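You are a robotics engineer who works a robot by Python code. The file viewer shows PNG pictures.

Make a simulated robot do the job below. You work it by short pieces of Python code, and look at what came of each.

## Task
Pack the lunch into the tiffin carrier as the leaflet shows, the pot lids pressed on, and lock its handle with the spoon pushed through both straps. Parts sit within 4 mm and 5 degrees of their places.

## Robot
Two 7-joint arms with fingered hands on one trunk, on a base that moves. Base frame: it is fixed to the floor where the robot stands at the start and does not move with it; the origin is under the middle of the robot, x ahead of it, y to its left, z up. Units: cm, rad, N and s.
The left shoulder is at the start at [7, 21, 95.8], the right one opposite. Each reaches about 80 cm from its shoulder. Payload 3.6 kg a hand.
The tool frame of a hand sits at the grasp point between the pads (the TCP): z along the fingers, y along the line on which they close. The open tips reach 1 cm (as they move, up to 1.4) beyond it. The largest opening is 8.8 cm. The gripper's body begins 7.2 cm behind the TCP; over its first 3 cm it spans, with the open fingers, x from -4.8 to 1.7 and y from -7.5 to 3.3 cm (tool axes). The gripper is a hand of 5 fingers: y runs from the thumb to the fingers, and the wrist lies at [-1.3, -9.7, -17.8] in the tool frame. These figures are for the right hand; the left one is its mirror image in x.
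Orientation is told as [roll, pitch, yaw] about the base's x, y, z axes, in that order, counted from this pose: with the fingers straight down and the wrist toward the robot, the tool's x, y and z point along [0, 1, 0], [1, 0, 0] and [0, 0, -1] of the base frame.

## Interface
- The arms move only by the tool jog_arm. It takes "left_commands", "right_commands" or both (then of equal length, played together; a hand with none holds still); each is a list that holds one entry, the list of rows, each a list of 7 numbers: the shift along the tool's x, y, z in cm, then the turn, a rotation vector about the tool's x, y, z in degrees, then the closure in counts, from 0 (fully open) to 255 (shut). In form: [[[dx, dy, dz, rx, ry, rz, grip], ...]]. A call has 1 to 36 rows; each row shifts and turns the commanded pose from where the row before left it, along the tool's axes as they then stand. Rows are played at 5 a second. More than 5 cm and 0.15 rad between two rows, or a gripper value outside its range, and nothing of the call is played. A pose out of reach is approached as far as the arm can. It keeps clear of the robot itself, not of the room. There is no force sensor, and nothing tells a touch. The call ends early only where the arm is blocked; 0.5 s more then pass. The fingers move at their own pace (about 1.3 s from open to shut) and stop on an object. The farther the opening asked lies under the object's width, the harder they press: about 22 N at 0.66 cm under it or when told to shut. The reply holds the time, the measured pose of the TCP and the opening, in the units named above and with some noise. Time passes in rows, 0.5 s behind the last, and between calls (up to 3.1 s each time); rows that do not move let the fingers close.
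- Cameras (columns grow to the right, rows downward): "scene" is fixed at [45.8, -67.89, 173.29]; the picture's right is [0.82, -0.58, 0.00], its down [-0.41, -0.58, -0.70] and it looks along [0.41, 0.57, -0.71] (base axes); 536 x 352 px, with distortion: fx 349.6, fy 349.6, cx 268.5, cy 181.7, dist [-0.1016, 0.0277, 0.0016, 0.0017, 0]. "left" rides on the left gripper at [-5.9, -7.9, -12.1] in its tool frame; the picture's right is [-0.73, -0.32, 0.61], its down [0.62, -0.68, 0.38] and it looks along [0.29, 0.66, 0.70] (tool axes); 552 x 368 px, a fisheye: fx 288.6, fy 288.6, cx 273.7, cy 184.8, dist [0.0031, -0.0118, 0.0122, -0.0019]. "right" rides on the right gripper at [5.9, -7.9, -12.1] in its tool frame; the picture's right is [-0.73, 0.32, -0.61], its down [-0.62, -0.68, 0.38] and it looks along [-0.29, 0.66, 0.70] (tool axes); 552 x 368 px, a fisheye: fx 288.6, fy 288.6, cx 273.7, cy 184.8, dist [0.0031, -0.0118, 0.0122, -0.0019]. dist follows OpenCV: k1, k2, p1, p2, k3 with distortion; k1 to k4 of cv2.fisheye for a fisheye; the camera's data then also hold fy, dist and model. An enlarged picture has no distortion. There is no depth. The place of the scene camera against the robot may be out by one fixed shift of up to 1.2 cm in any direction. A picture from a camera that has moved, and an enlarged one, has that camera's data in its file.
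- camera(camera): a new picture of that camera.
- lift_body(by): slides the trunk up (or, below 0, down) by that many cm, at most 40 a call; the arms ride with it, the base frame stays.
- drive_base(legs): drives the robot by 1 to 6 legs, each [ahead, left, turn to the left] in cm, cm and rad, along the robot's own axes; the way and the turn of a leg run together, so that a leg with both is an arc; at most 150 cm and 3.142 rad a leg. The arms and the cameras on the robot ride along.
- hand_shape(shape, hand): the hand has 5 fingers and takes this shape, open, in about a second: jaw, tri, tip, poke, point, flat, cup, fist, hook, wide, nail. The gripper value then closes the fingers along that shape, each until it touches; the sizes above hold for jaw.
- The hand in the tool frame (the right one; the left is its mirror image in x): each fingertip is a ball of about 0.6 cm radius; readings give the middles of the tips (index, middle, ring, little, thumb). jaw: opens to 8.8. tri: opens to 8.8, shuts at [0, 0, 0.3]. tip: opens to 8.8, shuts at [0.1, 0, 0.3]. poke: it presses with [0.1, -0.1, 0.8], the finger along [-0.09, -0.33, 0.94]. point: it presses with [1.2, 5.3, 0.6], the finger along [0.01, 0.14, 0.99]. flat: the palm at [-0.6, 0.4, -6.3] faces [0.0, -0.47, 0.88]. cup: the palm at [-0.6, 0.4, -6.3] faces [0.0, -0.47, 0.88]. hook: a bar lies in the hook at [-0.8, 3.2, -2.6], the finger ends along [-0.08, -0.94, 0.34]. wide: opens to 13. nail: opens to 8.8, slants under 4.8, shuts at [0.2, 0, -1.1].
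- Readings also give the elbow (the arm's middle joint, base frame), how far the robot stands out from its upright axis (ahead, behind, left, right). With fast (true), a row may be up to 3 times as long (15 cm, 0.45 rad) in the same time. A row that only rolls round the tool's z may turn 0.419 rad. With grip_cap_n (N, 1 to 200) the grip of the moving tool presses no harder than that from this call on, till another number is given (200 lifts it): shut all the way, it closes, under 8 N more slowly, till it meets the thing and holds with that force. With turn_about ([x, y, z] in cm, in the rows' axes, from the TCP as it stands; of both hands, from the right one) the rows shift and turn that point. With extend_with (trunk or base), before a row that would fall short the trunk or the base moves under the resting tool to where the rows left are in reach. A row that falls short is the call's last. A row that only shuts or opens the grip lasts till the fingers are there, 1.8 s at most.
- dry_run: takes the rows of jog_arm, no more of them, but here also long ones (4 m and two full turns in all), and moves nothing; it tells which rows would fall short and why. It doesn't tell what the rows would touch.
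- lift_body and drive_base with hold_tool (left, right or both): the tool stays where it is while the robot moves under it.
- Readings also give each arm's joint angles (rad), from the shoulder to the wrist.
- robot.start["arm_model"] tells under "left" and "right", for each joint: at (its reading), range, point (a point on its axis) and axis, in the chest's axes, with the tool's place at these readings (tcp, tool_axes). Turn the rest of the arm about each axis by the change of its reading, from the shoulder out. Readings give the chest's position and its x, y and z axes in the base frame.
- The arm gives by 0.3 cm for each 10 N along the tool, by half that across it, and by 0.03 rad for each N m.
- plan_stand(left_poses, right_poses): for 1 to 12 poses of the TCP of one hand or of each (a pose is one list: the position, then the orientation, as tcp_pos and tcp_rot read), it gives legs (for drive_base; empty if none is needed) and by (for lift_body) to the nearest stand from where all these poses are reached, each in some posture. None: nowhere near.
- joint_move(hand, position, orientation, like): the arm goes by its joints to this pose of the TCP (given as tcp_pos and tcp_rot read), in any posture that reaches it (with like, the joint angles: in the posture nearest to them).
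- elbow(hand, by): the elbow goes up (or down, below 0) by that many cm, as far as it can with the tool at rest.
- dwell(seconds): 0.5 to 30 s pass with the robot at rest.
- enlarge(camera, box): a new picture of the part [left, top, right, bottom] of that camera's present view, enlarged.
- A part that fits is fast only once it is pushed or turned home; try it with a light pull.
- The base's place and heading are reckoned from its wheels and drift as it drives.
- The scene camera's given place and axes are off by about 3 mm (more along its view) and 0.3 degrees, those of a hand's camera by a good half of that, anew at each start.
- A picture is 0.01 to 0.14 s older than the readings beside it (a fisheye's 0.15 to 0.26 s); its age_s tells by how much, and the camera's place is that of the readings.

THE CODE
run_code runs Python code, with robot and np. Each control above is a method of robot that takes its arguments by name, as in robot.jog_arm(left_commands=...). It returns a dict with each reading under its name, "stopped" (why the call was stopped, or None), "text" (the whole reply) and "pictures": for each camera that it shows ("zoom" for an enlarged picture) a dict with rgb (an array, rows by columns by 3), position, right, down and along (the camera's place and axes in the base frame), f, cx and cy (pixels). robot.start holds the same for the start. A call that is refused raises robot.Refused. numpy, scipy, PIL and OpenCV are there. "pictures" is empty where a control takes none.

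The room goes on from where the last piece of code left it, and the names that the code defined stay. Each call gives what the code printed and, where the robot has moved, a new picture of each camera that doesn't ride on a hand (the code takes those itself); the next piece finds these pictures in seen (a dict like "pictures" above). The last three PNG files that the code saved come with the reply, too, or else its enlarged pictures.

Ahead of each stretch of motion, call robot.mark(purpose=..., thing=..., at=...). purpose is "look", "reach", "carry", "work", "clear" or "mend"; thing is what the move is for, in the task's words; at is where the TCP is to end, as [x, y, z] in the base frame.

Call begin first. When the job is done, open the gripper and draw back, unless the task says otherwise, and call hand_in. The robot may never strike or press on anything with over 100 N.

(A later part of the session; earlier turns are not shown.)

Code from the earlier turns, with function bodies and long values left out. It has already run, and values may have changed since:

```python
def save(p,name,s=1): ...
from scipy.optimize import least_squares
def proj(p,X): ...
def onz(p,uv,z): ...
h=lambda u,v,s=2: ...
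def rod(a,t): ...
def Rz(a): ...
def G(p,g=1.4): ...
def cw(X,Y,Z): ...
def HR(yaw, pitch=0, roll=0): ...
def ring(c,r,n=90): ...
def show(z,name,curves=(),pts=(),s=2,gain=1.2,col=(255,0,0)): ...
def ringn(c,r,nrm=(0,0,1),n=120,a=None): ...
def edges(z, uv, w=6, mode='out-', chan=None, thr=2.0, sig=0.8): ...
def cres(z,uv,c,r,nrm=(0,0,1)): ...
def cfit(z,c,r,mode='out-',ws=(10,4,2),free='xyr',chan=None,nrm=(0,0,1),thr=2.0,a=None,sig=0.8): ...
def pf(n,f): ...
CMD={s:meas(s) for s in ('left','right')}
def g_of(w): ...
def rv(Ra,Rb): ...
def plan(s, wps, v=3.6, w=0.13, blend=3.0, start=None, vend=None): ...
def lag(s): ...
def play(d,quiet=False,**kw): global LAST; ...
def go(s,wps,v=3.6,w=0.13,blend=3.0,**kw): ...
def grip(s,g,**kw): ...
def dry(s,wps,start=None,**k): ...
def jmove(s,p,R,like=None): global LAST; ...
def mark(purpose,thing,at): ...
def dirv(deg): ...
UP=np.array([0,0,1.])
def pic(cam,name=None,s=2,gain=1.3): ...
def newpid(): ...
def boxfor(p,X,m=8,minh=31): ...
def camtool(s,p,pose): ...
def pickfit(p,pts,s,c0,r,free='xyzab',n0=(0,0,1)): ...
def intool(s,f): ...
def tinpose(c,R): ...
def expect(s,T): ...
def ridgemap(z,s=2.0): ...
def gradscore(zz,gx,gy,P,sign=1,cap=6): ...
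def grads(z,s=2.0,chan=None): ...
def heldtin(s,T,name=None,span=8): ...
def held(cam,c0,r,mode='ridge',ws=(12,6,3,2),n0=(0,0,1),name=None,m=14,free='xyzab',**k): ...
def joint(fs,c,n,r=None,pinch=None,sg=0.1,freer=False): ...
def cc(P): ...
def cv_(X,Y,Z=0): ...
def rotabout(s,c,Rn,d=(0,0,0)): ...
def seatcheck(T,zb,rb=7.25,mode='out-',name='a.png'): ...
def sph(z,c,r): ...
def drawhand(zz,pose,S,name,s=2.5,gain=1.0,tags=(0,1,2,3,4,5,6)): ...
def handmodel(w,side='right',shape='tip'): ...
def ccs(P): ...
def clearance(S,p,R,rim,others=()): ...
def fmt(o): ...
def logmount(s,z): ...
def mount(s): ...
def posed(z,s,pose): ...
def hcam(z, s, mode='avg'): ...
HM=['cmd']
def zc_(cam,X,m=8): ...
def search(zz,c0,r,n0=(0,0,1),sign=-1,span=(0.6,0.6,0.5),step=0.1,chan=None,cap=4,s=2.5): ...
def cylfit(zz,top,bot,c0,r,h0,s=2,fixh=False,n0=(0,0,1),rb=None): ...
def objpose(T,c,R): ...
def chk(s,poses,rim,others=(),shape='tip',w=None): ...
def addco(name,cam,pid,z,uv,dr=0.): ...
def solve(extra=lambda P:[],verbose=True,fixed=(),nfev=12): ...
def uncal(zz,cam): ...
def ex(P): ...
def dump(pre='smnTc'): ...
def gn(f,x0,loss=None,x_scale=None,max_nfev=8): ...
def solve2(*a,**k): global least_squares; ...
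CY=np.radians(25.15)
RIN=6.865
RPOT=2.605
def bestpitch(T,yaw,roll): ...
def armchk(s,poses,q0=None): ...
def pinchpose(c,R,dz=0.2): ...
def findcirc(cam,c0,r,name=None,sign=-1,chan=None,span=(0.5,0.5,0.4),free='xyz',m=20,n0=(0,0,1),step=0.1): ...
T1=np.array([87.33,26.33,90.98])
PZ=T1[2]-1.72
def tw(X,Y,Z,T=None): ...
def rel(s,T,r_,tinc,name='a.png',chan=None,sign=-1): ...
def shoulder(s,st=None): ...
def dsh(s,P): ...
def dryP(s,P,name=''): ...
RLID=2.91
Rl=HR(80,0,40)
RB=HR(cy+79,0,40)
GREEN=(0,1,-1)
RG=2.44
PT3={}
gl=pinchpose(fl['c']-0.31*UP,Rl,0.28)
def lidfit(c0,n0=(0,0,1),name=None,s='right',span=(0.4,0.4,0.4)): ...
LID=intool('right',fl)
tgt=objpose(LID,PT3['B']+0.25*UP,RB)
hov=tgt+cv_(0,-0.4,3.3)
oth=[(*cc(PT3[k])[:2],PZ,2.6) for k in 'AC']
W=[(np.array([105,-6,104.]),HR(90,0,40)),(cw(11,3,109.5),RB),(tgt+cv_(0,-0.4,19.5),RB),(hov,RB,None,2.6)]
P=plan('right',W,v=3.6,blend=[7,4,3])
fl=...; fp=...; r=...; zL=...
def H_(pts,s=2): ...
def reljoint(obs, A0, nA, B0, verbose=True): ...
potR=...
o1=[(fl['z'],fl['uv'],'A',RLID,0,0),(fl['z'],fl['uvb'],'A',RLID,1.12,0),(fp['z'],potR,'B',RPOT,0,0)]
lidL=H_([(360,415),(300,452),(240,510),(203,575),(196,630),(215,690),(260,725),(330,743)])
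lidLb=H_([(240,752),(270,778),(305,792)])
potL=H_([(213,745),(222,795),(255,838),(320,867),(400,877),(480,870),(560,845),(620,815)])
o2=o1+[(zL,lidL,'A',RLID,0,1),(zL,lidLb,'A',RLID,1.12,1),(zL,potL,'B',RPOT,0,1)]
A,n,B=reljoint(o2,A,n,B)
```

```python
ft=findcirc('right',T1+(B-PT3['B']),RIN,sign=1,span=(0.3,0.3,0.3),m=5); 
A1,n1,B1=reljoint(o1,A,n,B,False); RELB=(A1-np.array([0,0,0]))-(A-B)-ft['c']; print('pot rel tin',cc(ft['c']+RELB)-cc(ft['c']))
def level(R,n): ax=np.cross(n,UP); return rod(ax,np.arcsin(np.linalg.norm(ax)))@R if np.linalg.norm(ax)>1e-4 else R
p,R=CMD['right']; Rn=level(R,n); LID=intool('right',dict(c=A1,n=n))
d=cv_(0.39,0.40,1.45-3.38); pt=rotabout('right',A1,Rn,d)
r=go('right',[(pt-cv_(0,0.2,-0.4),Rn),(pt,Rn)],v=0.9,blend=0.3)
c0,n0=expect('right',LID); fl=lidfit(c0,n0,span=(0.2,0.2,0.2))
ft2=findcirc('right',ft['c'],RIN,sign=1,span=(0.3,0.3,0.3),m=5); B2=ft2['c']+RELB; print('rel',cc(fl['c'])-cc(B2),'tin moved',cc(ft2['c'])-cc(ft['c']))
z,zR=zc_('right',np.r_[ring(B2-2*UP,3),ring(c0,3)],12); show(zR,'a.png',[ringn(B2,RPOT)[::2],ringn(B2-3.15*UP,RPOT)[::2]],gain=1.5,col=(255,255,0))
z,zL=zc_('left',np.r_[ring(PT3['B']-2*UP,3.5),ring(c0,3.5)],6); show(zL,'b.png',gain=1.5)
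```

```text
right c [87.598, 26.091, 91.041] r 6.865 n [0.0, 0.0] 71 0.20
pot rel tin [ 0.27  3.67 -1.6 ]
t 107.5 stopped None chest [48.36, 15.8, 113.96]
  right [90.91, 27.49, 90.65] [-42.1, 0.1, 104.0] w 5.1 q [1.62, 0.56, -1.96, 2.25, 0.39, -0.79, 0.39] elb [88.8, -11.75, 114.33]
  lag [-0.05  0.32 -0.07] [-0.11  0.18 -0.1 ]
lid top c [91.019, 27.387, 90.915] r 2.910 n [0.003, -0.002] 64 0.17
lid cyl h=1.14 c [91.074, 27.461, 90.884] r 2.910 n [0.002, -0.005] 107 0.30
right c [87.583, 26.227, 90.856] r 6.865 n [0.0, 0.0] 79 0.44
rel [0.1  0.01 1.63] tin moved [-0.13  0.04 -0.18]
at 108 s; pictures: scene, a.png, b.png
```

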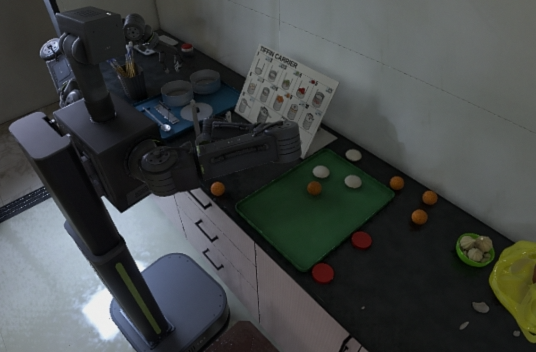

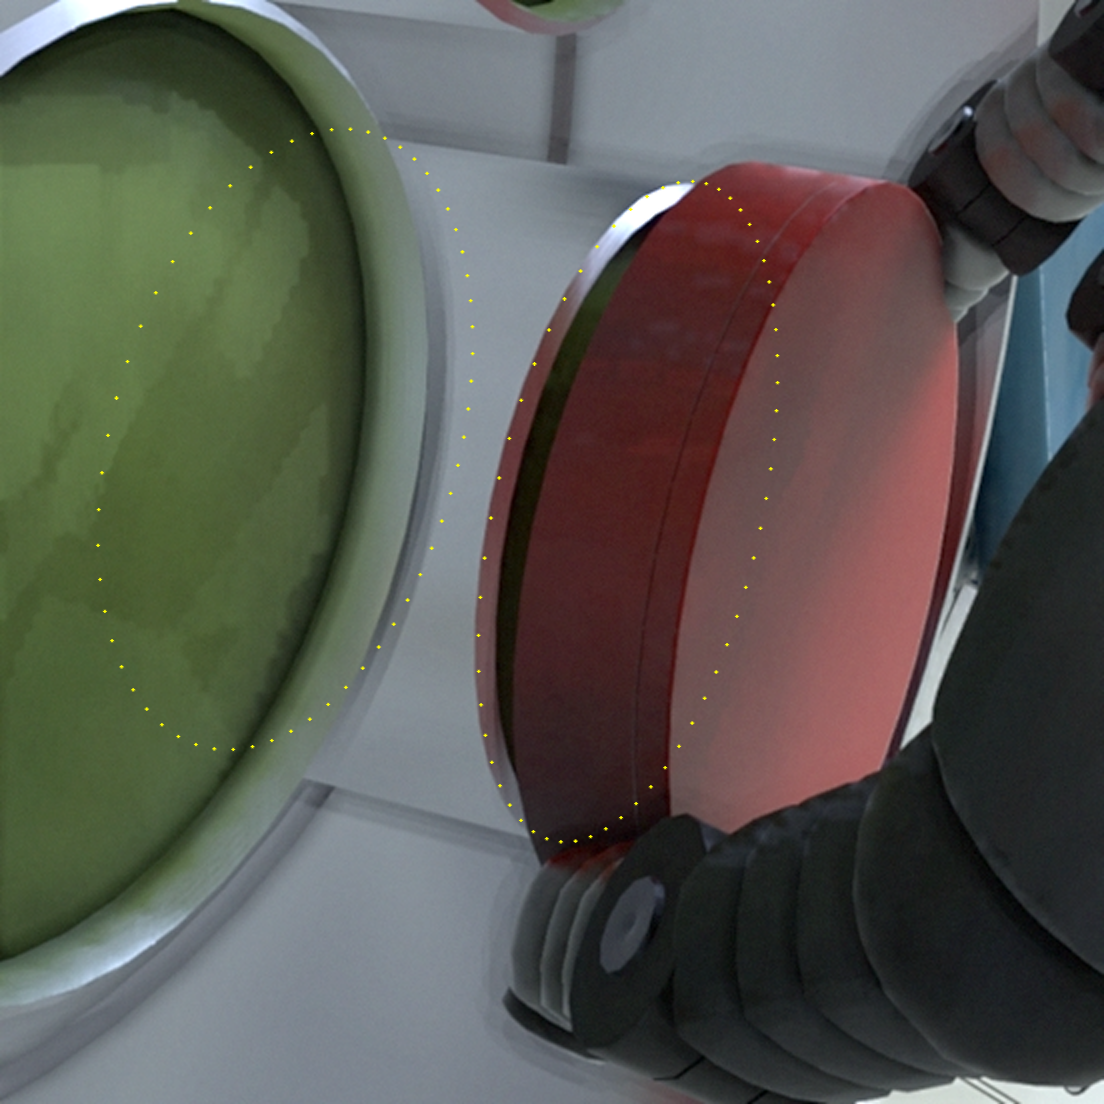

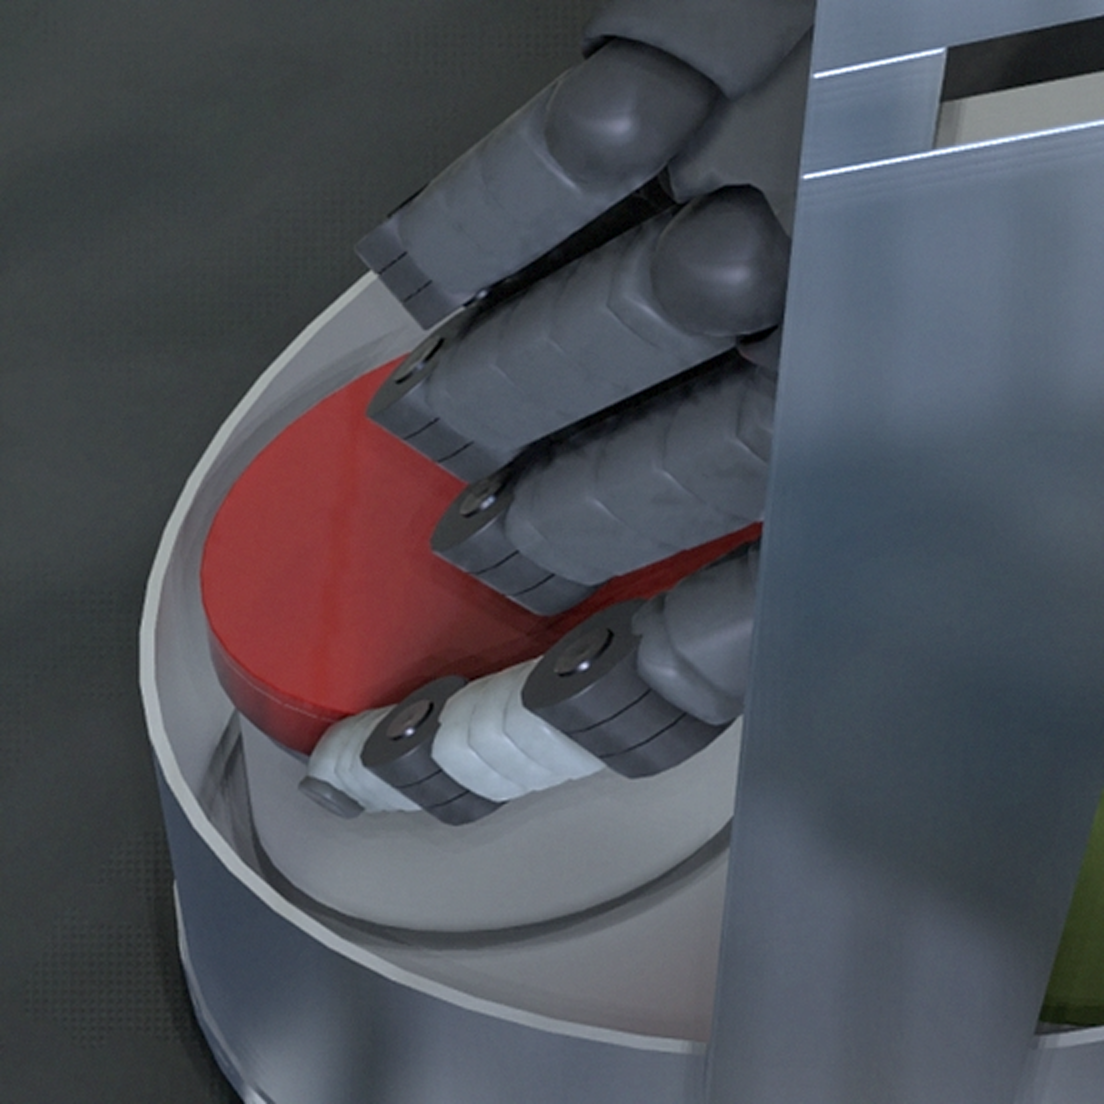

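```python
mark('work','first pot lid',CMD['right'][0]-1.4*UP)
p,R=CMD['right']; pt=p+cv_(-0.08,0,-1.42)
r=go('right',[(p+cv_(-0.08,0,-0.35),R),(pt,R)],v=0.45,blend=0.1); print(r['right_fingertips'])
def lidstate(T,REL,name='a.png',tin=None):
    c0,n0=expect('right',T); fl=lidfit(c0,n0,span=(0.3,0.3,0.4))
    ft2=findcirc('right',T1 if tin is None else tin,RIN,sign=1,span=(0.4,0.4,0.4),m=5); B2=ft2['c']+REL; print('lid rel pot',cc(fl['c'])-cc(B2),'slip in hand',intool('right',fl)[0]-T[0],'tin',cc(ft2['c']))
    z,zR=zc_('right',np.r_[ring(B2-2*UP,3),ring(c0,3)],12); show(zR,name,[ringn(B2-3.15*UP,RPOT)[::2],ringn(fl['c'],RLID,fl['n'])[::2]],gain=1.5,col=(255,255,0)); return fl,ft2
LID=intool('right',dict(c=fl['c']-1.42*UP+cv_(-0.08,0),n=fl['n']))
fl2,ft3=lidstate(LID,RELB,tin=ft2['c'])
z,zL=zc_('left',np.r_[ring(PT3['B']-2*UP,3.5),ring(PT3['B']+UP,3.5)],6); show(zL,'b.png',[ringn(PT3['B']+0.25*UP,RLID)[::2]],gain=1.5,col=(255,255,0))
```

```text
t 108.8 stopped None chest [48.31, 15.79, 113.97]
  right [90.82, 27.47, 89.33] [-42.3, 0.1, 104.0] w 5.1 q [1.58, 0.56, -1.97, 2.23, 0.34, -0.8, 0.4] elb [88.89, -11.53, 113.05]
  lag [-0.11  0.23  0.03] [-0.07  0.01 -0.1 ]
[[0.03, 3.15, 0.38], [-0.67, -0.19, -4.85], [-2.13, -0.44, -5.48], [-3.09, -0.46, -5.96], [-0.02, -3.11, 0.26]]
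lid top c [91.008, 27.488, 89.543] r 2.910 n [-0.002, 0.0] 70 0.15
lid cyl h=1.13 c [91.057, 27.564, 89.513] r 2.910 n [-0.003, -0.002] 93 0.76
right c [87.567, 26.226, 90.816] r 6.865 n [0.0, 0.0] 69 0.44
lid rel pot [0.   0.06 0.3 ] slip in hand [-0.05  0.03 -0.02] tin [ 0.1   0.35 90.82]
at 109 s; pictures: scene, a.png, b.png
```

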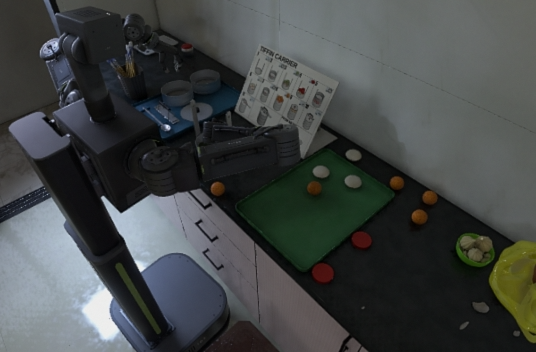

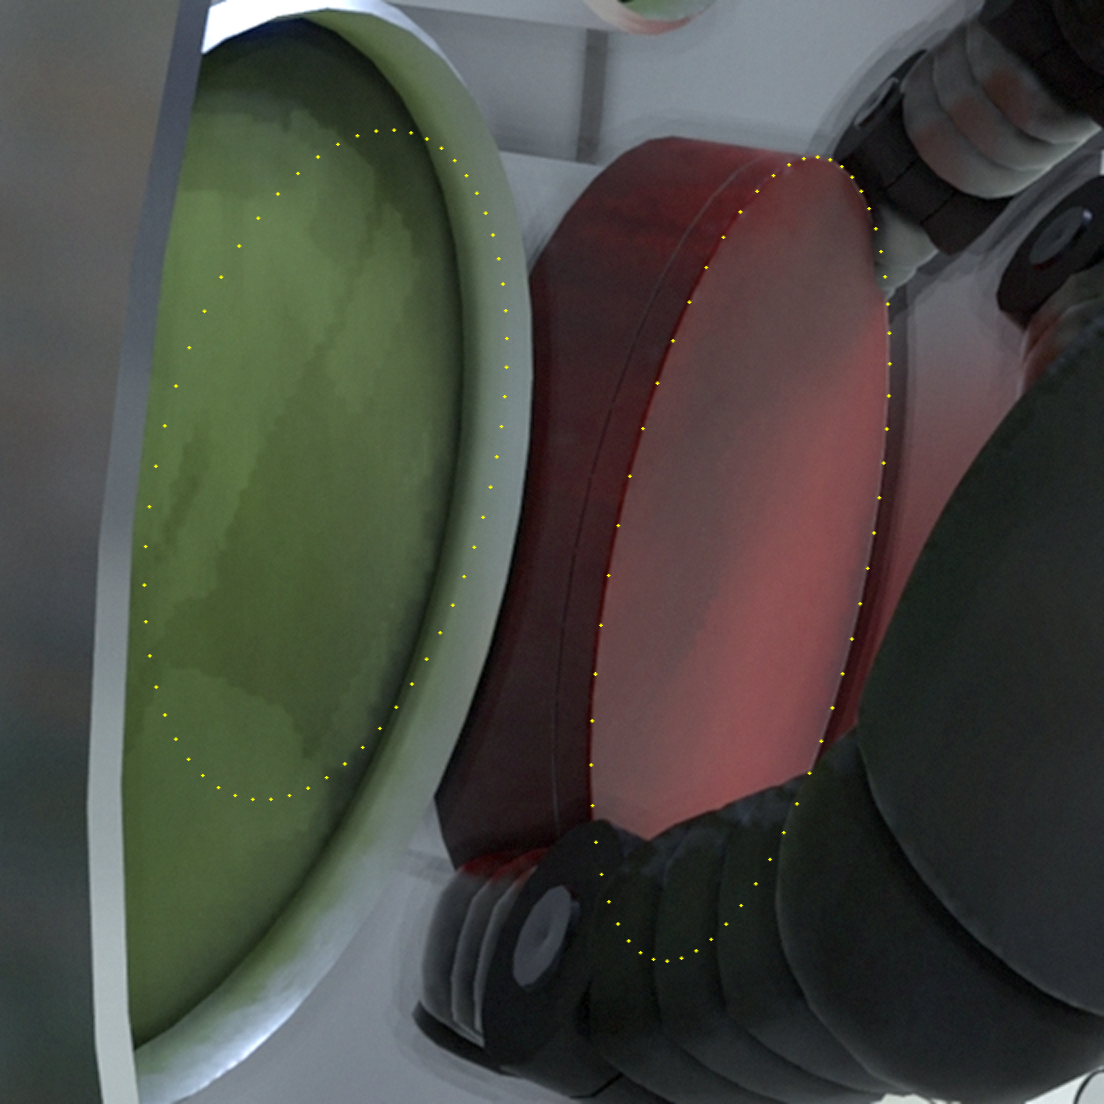

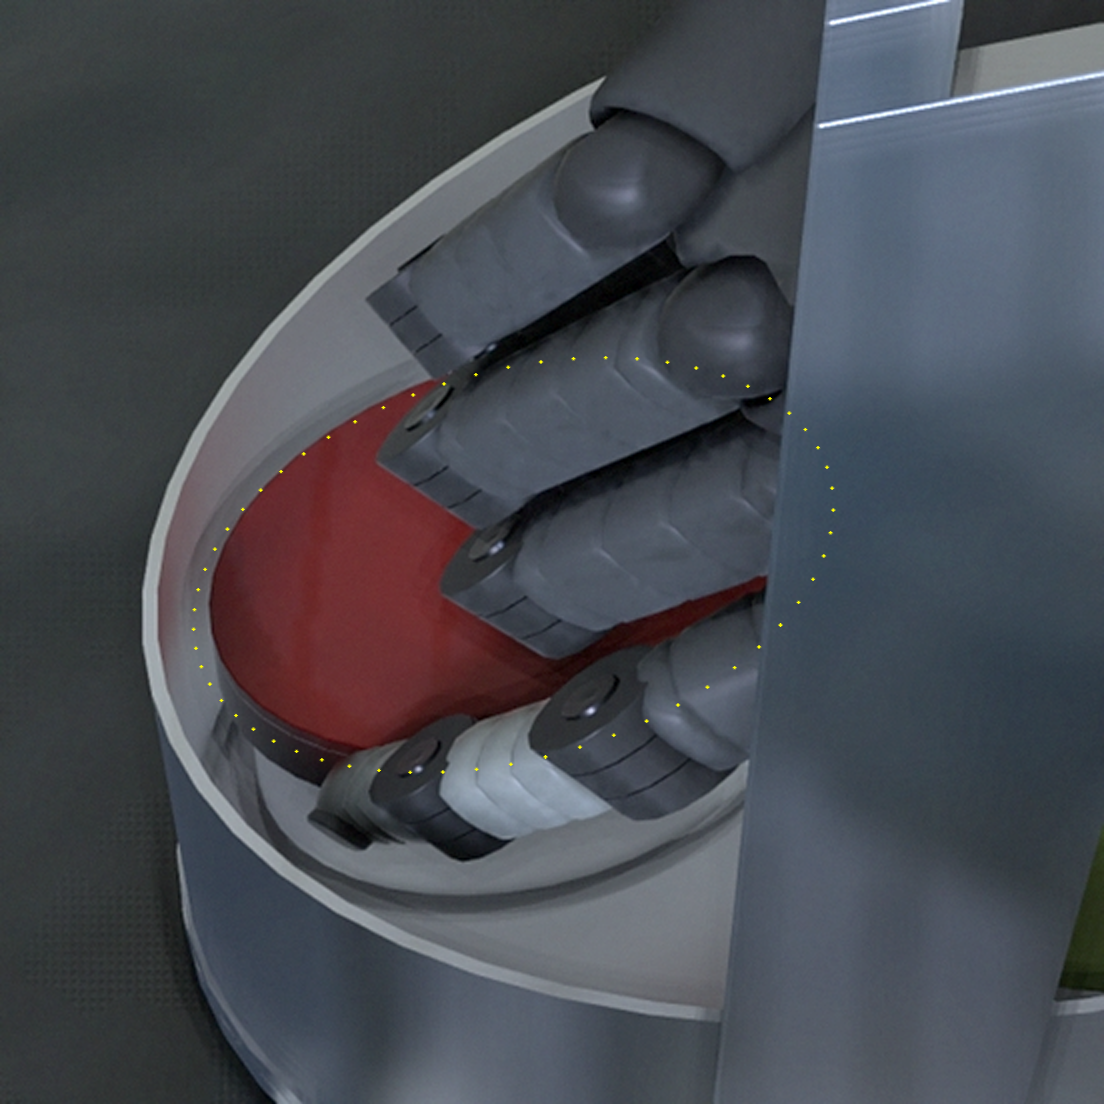

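```python
LID=intool('right',fl2); p,R=CMD['right']; p_seat=p.copy()
r=play({'right':[(p,R,255),(p-0.15*UP,R,255),(p-0.32*UP,R,255),(p-0.5*UP,R,255),(p-0.5*UP,R,255)]},grip_cap_n=20); print(r['right_fingertips'])
fl3,ft4=lidstate((LID[0]-R.T@(-0.1*UP),LID[1]),RELB,tin=ft3['c']-0.3*UP); print('in hand',intool('right',fl3)[0]-LID[0])
z,zL=zc_('left',np.r_[ring(PT3['B']-2*UP,3.5),ring(PT3['B']+UP,3.5)],6); show(zL,'b.png',[ringn(PT3['B']+0.25*UP,RLID)[::2]],gain=1.5,col=(255,255,0))
```

```text
t 110.0 stopped None chest [48.34, 15.86, 114.0]
  right [90.74, 27.3, 89.28] [-42.5, -0.1, 103.9] w 4.67 q [1.57, 0.56, -1.97, 2.23, 0.33, -0.8, 0.4] elb [88.91, -11.74, 112.84]
  lag [-0.19  0.06  0.48] [ 0.2  -0.1  -0.21]
[[0.03, 3.15, 0.38], [-0.67, -0.19, -4.85], [-2.13, -0.44, -5.48], [-3.09, -0.46, -5.96], [-0.13, -3.1, 0.3]]
lid top c [91.041, 27.564, 89.171] r 2.910 n [0.001, 0.005] 72 0.18
lid cyl h=1.12 c [91.038, 27.558, 89.173] r 2.910 n [0.0, 0.006] 93 0.78
right c [87.583, 26.257, 90.473] r 6.865 n [0.0, 0.0] 61 0.32
lid rel pot [0.02 0.01 0.3 ] slip in hand [-0.03 -0.   -0.06] tin [ 0.07  0.38 90.47]
in hand [-0.09 -0.   -0.13]
at 110 s; pictures: scene, a.png, b.png
```

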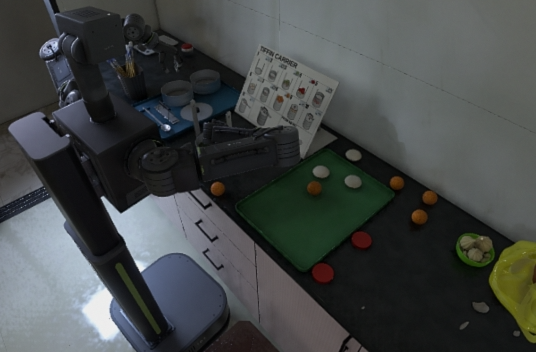

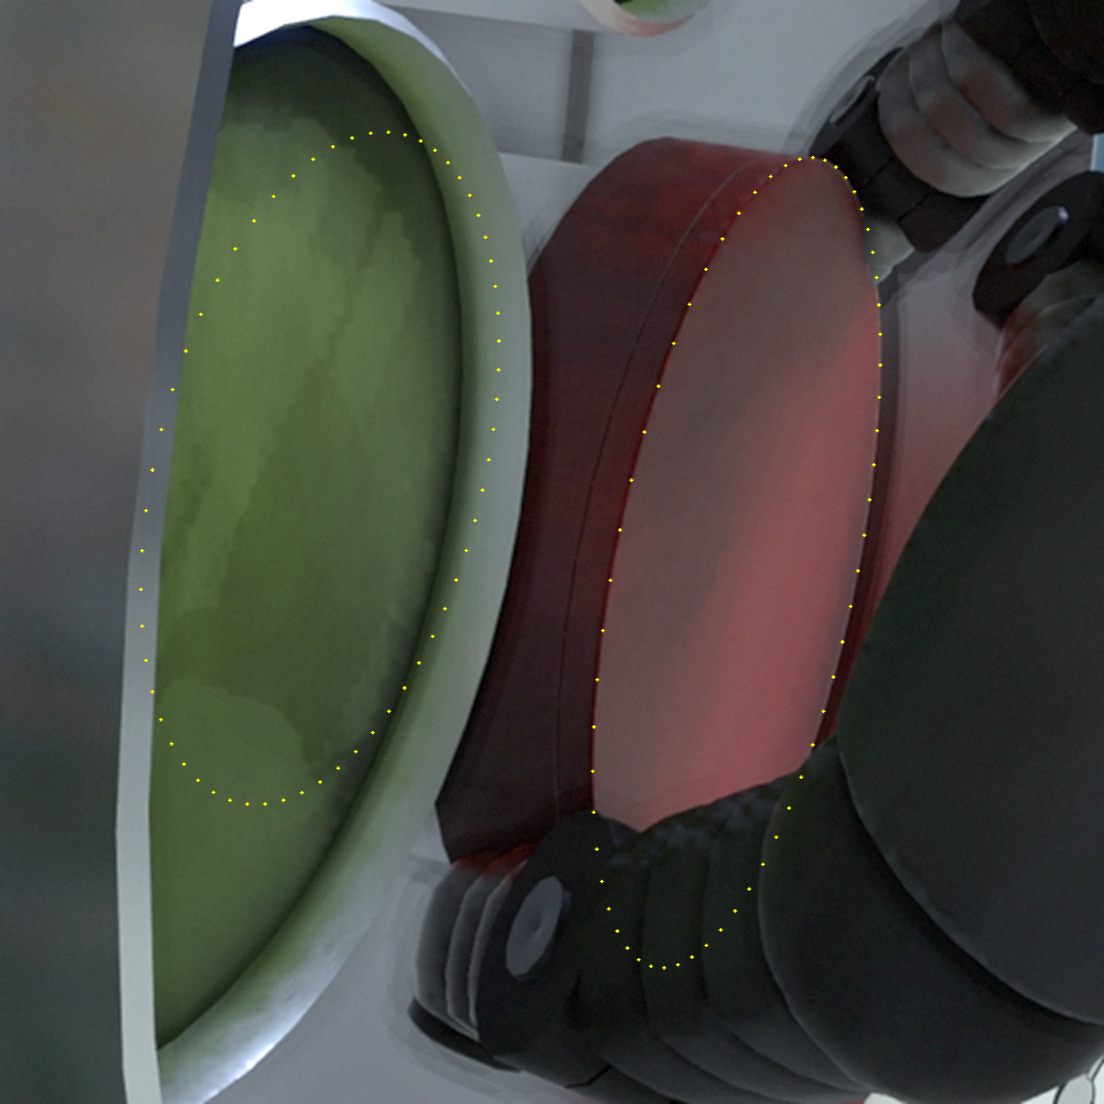

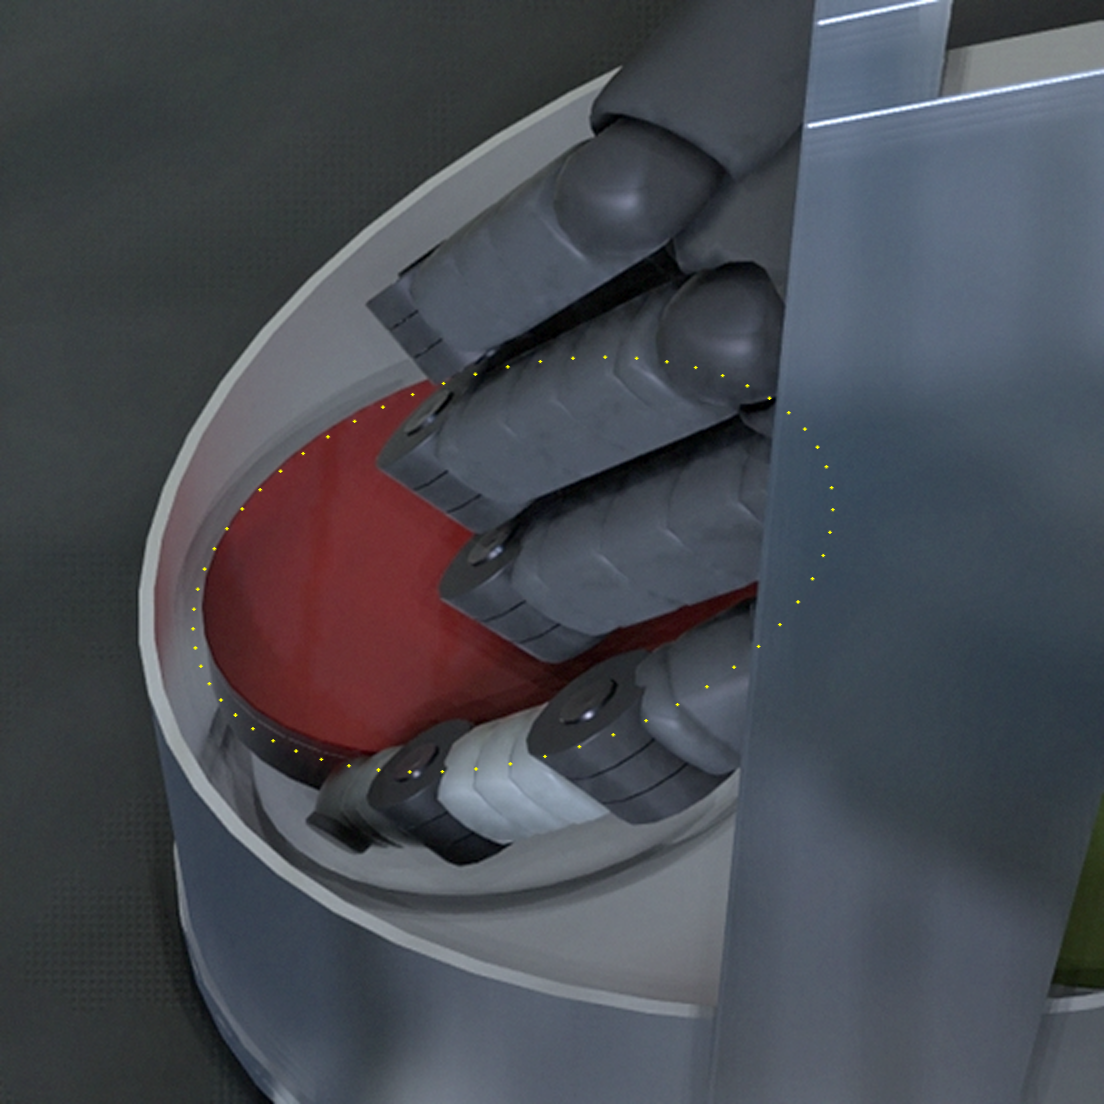

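```python
names=['meas','lag','brief','mark','HR','g_of','plan','play','go','grip','dryP','chk','pinchpose','objpose','intool','expect','rotabout','level','zc_','pic','show','findcirc','held','lidfit','lidpot','reljoint','lidstate','rel','pickfit','ballfit','cfit','search','tinpose','heldtin','seatcheck','joint','cylfit','solve2','leg','clear','zoom','cal','hcam']
names=['meas','lag','brief','mark','HR','g_of','plan','play','go','grip','jmove','dryP','dsh','chk','pinchpose','objpose','intool','expect','rotabout','level','zc_','pic','show','findcirc','held','lidfit','lidpot']
p,R=CMD['right']
c0,n0=expect('right',LID)
z,za=zc_('right',np.r_[ring(PT3['B']-2*UP,3.3),ring(c0,3.3)],16)
mark('work','red lid, light pull test',p_seat+0.55*UP)
go('right',[(p_seat+0.6*UP,R)],v=0.6)
z,zb=zc_('right',np.r_[ring(PT3['B']-2*UP,3.3),ring(c0,3.3)],16)
show(za,'a.png',gain=1.5); show(zb,'b.png',gain=1.5)
```

```text
t 111.1 stopped None chest [48.42, 15.9, 113.86]
  right [90.8, 27.44, 89.75] [-42.2, 0.2, 103.9] w 4.7 q [1.59, 0.56, -1.96, 2.24, 0.36, -0.8, 0.39] elb [88.84, -11.66, 113.4]
  lag [-0.13  0.2  -0.15] [-0.15  0.11 -0.21]
at 111 s; pictures: scene, a.png, b.png
```

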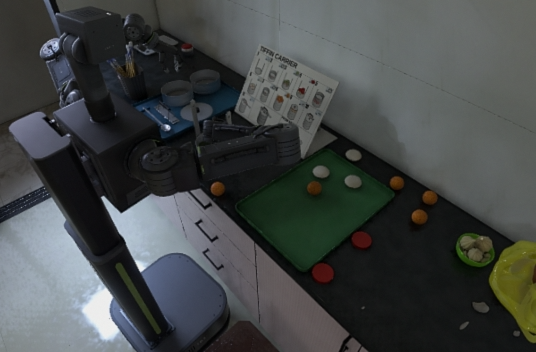

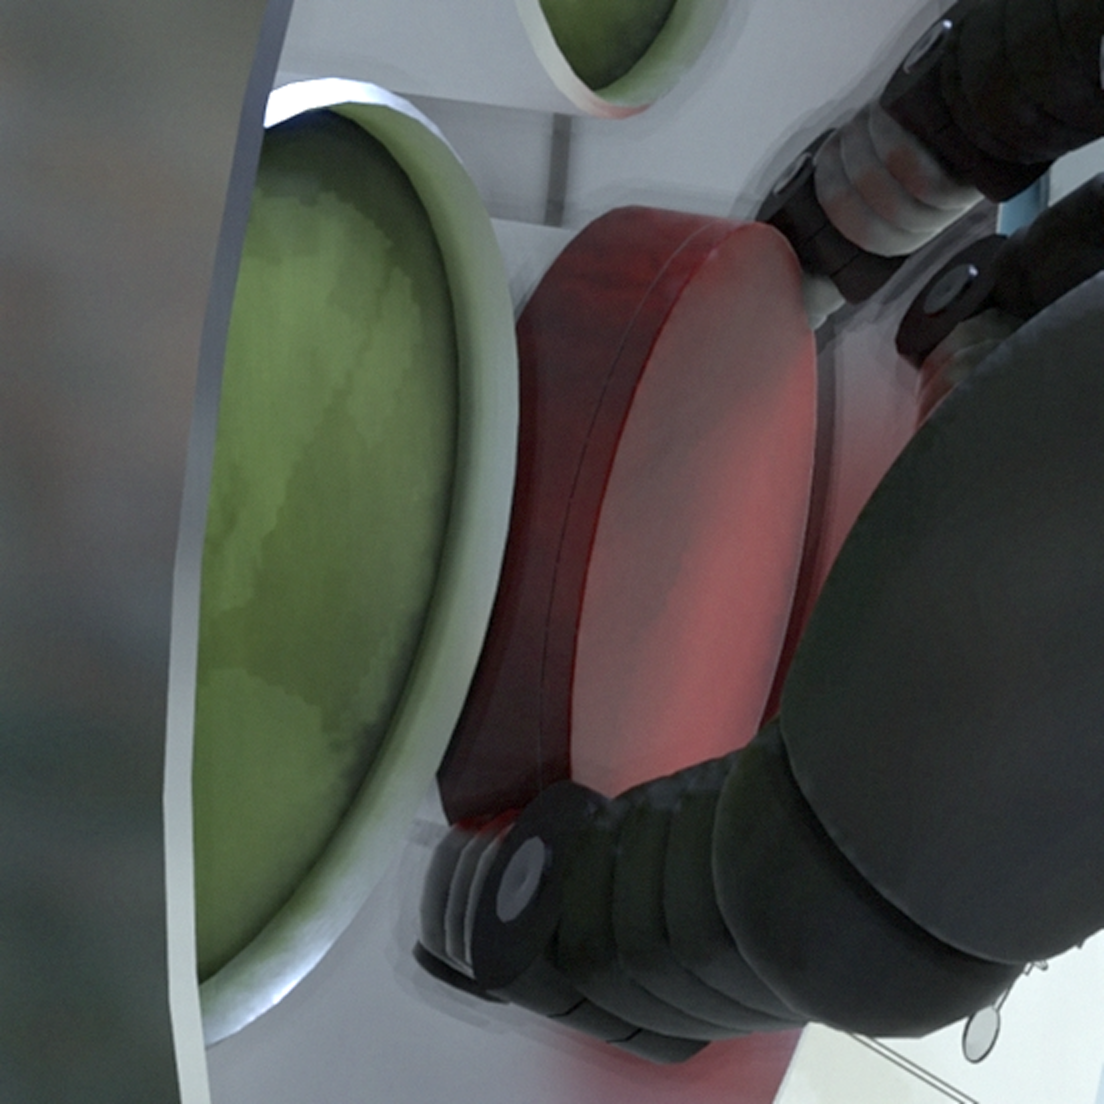

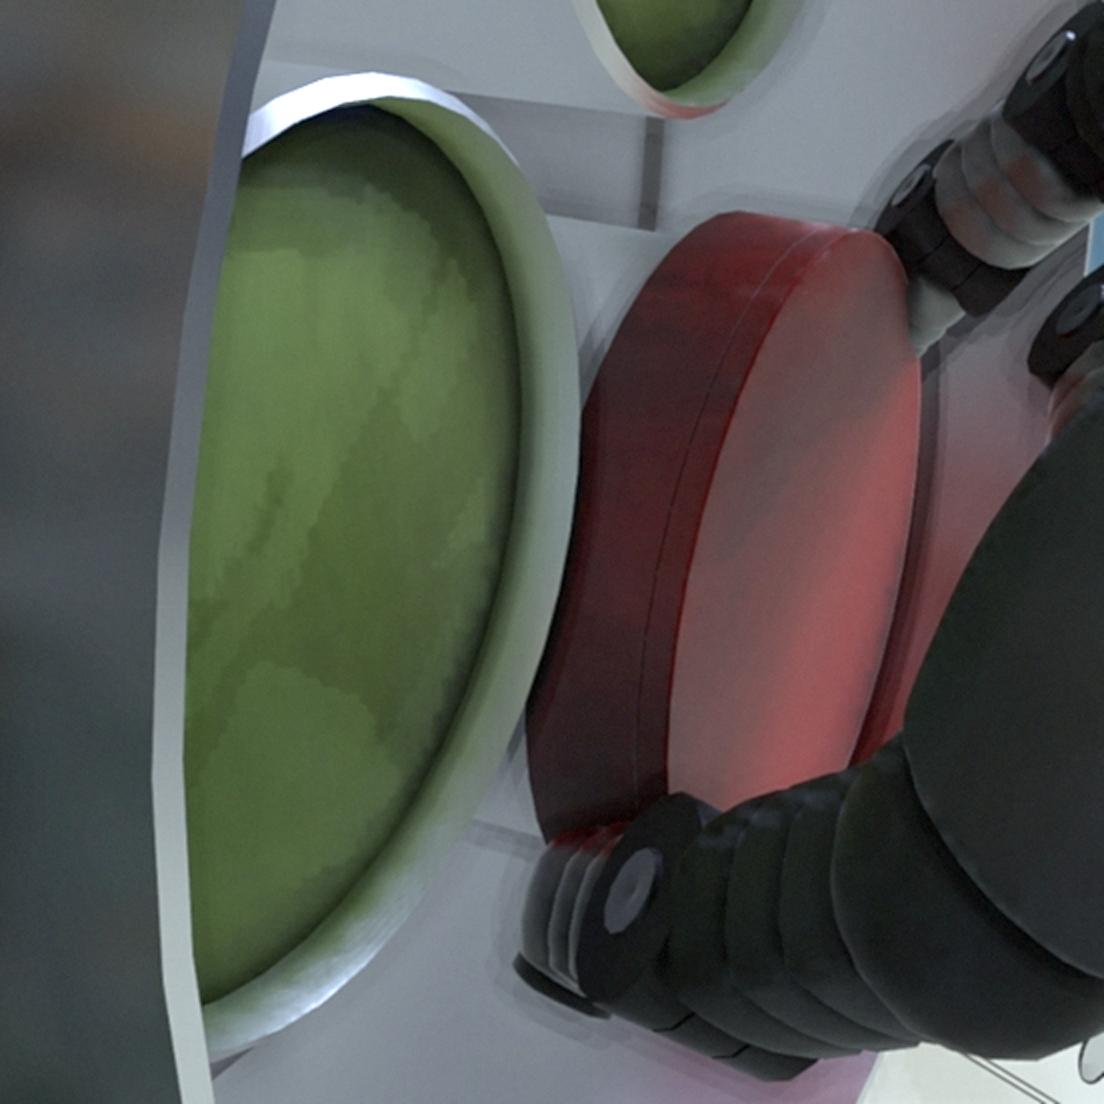

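```python
c0,n0=expect('right',LID)
z,zl=zc_('left',np.r_[ring(PT3['B']-3*UP,3.3),ring(c0,3.3)],8)
show(zl,'a.png',gain=1.6)
show(zl,'b.png',[ringn(c0,RLID,n0)[::2],ringn(PT3['B']-3.15*UP,RPOT)[::2]],gain=1.6,col=(255,255,0))
show(zb,'c.png',[ringn(c0,RLID,n0)[::2],ringn(PT3['B']-3.15*UP,RPOT)[::2],ringn(PT3['B'],RPOT)[::3]],gain=2.2,col=(255,255,0))
```

```text
at 111 s; pictures: a.png, b.png, c.png
```

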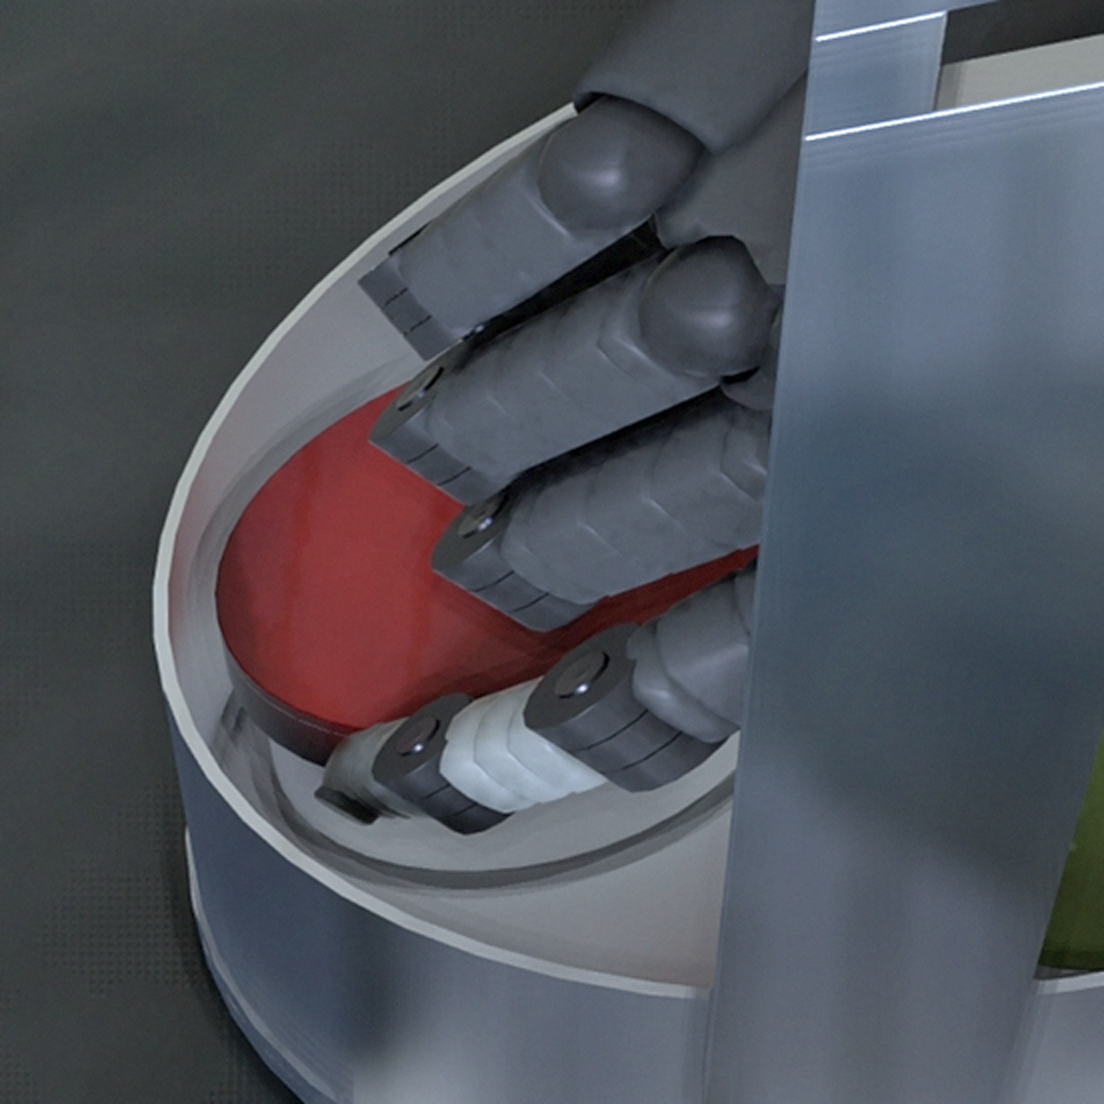

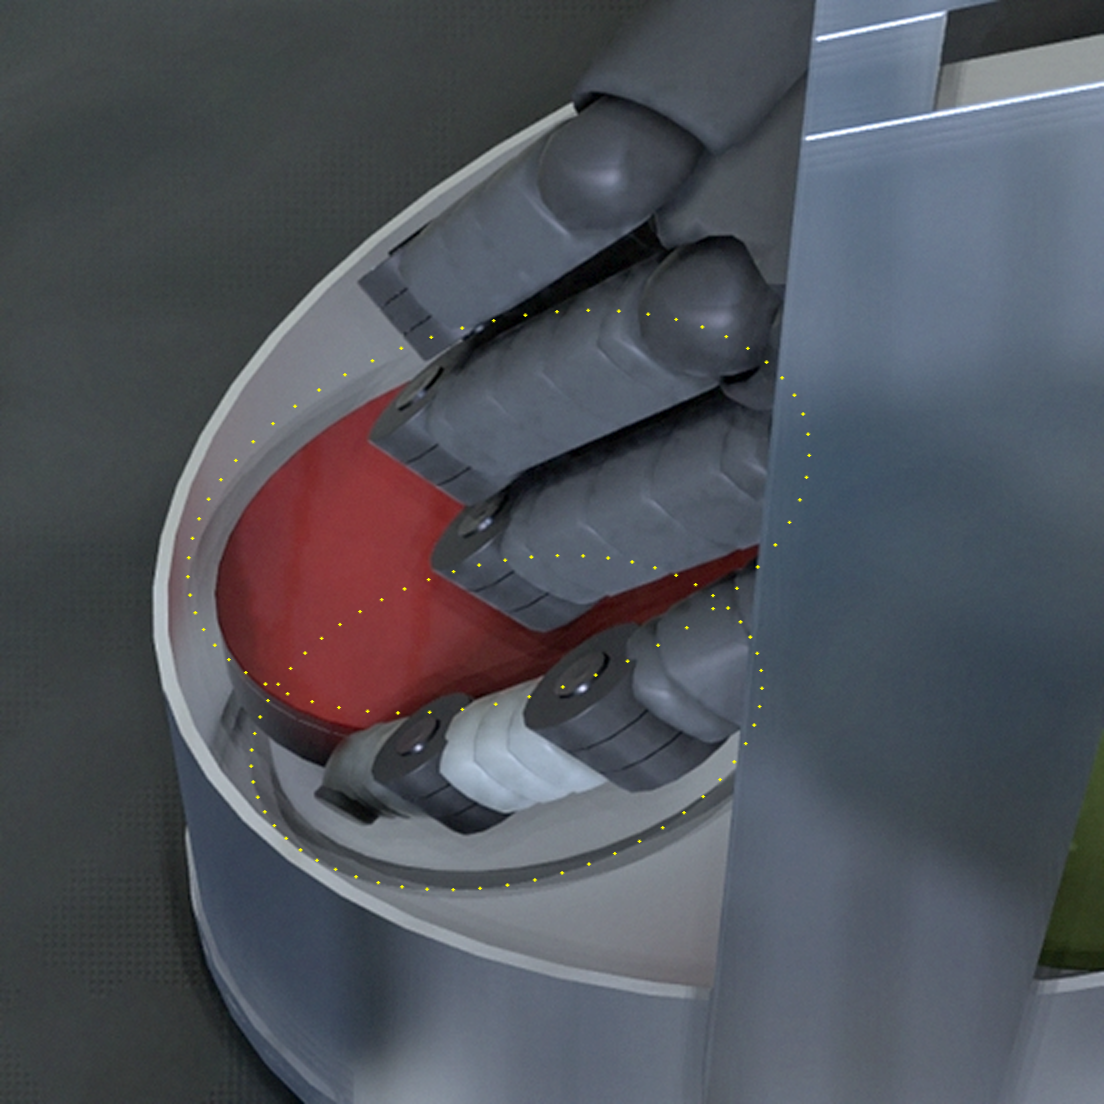

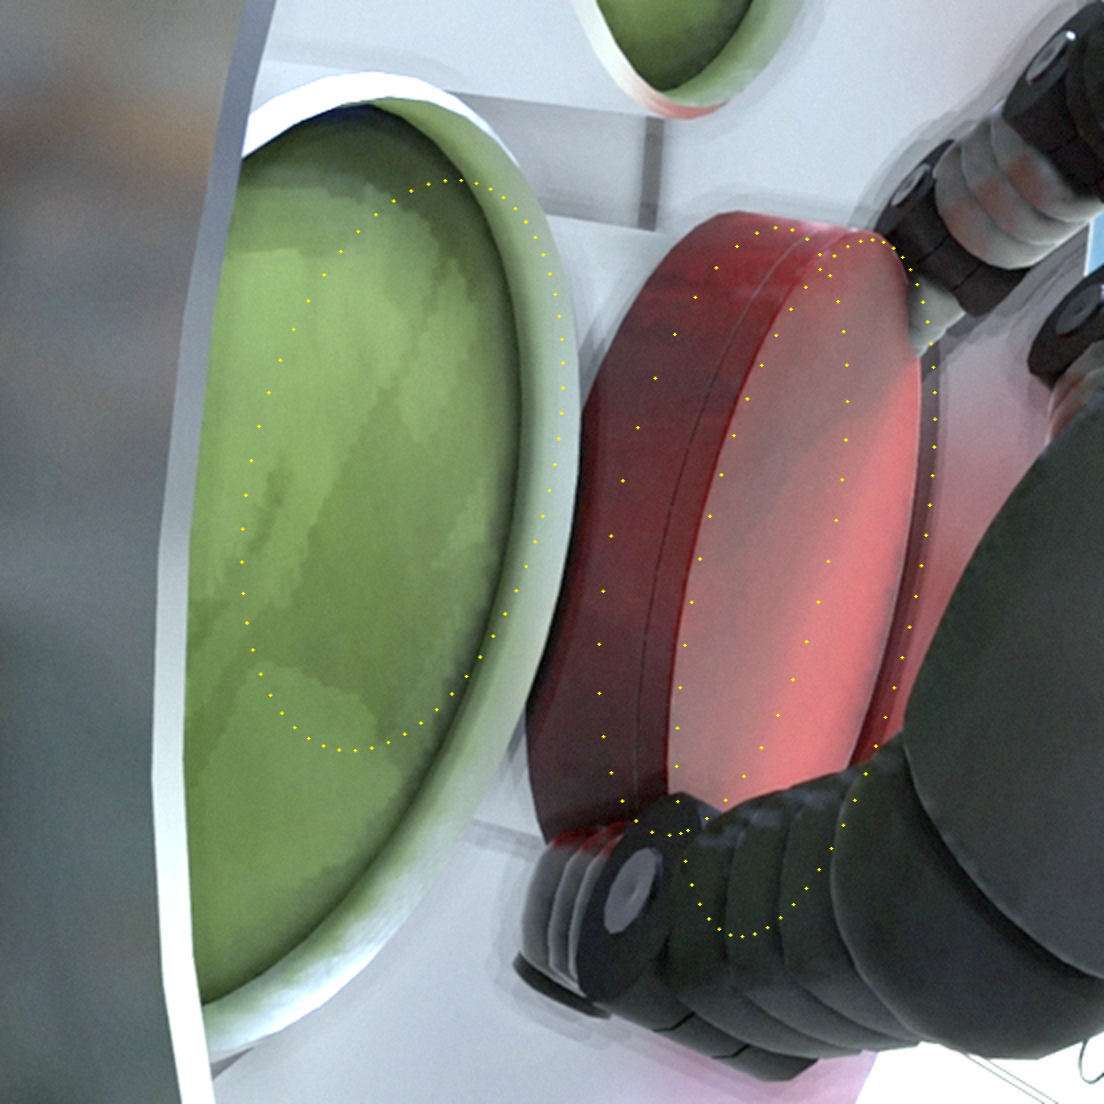

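```python
p,R=CMD['right']
box=boxfor(hcam(robot.camera(camera='left')['pictures']['left'],'left',HM[0]),np.r_[ring(PT3['B']-3*UP,3.3),ring(c0,3.3)],8)
up1=robot.enlarge(camera='left',box=box)['pictures']['zoom']
mark('work','red lid, press home',p_seat-0.1*UP)
go('right',[(p_seat-0.1*UP,R)],v=0.6)
dn1=robot.enlarge(camera='left',box=box)['pictures']['zoom']
a=G(up1,1.6); b=G(dn1,1.6)
save(a,'a.png',2); save(b,'b.png',2)
ga=np.asarray(a,float).mean(2); gb=np.asarray(b,float).mean(2)
save(np.clip(np.dstack([ga,gb,gb]),0,255),'c.png',2)
```

```text
t 111.8 stopped None chest [48.25, 15.93, 113.96]
  right [90.92, 27.54, 89.43] [-42.3, 0.0, 103.9] w 4.67 q [1.58, 0.56, -1.96, 2.23, 0.34, -0.8, 0.39] elb [88.99, -11.91, 112.9]
  lag [-0.01  0.3   0.23] [ 0.05  0.04 -0.21]
at 112 s; pictures: scene, a.png, b.png, c.png
```

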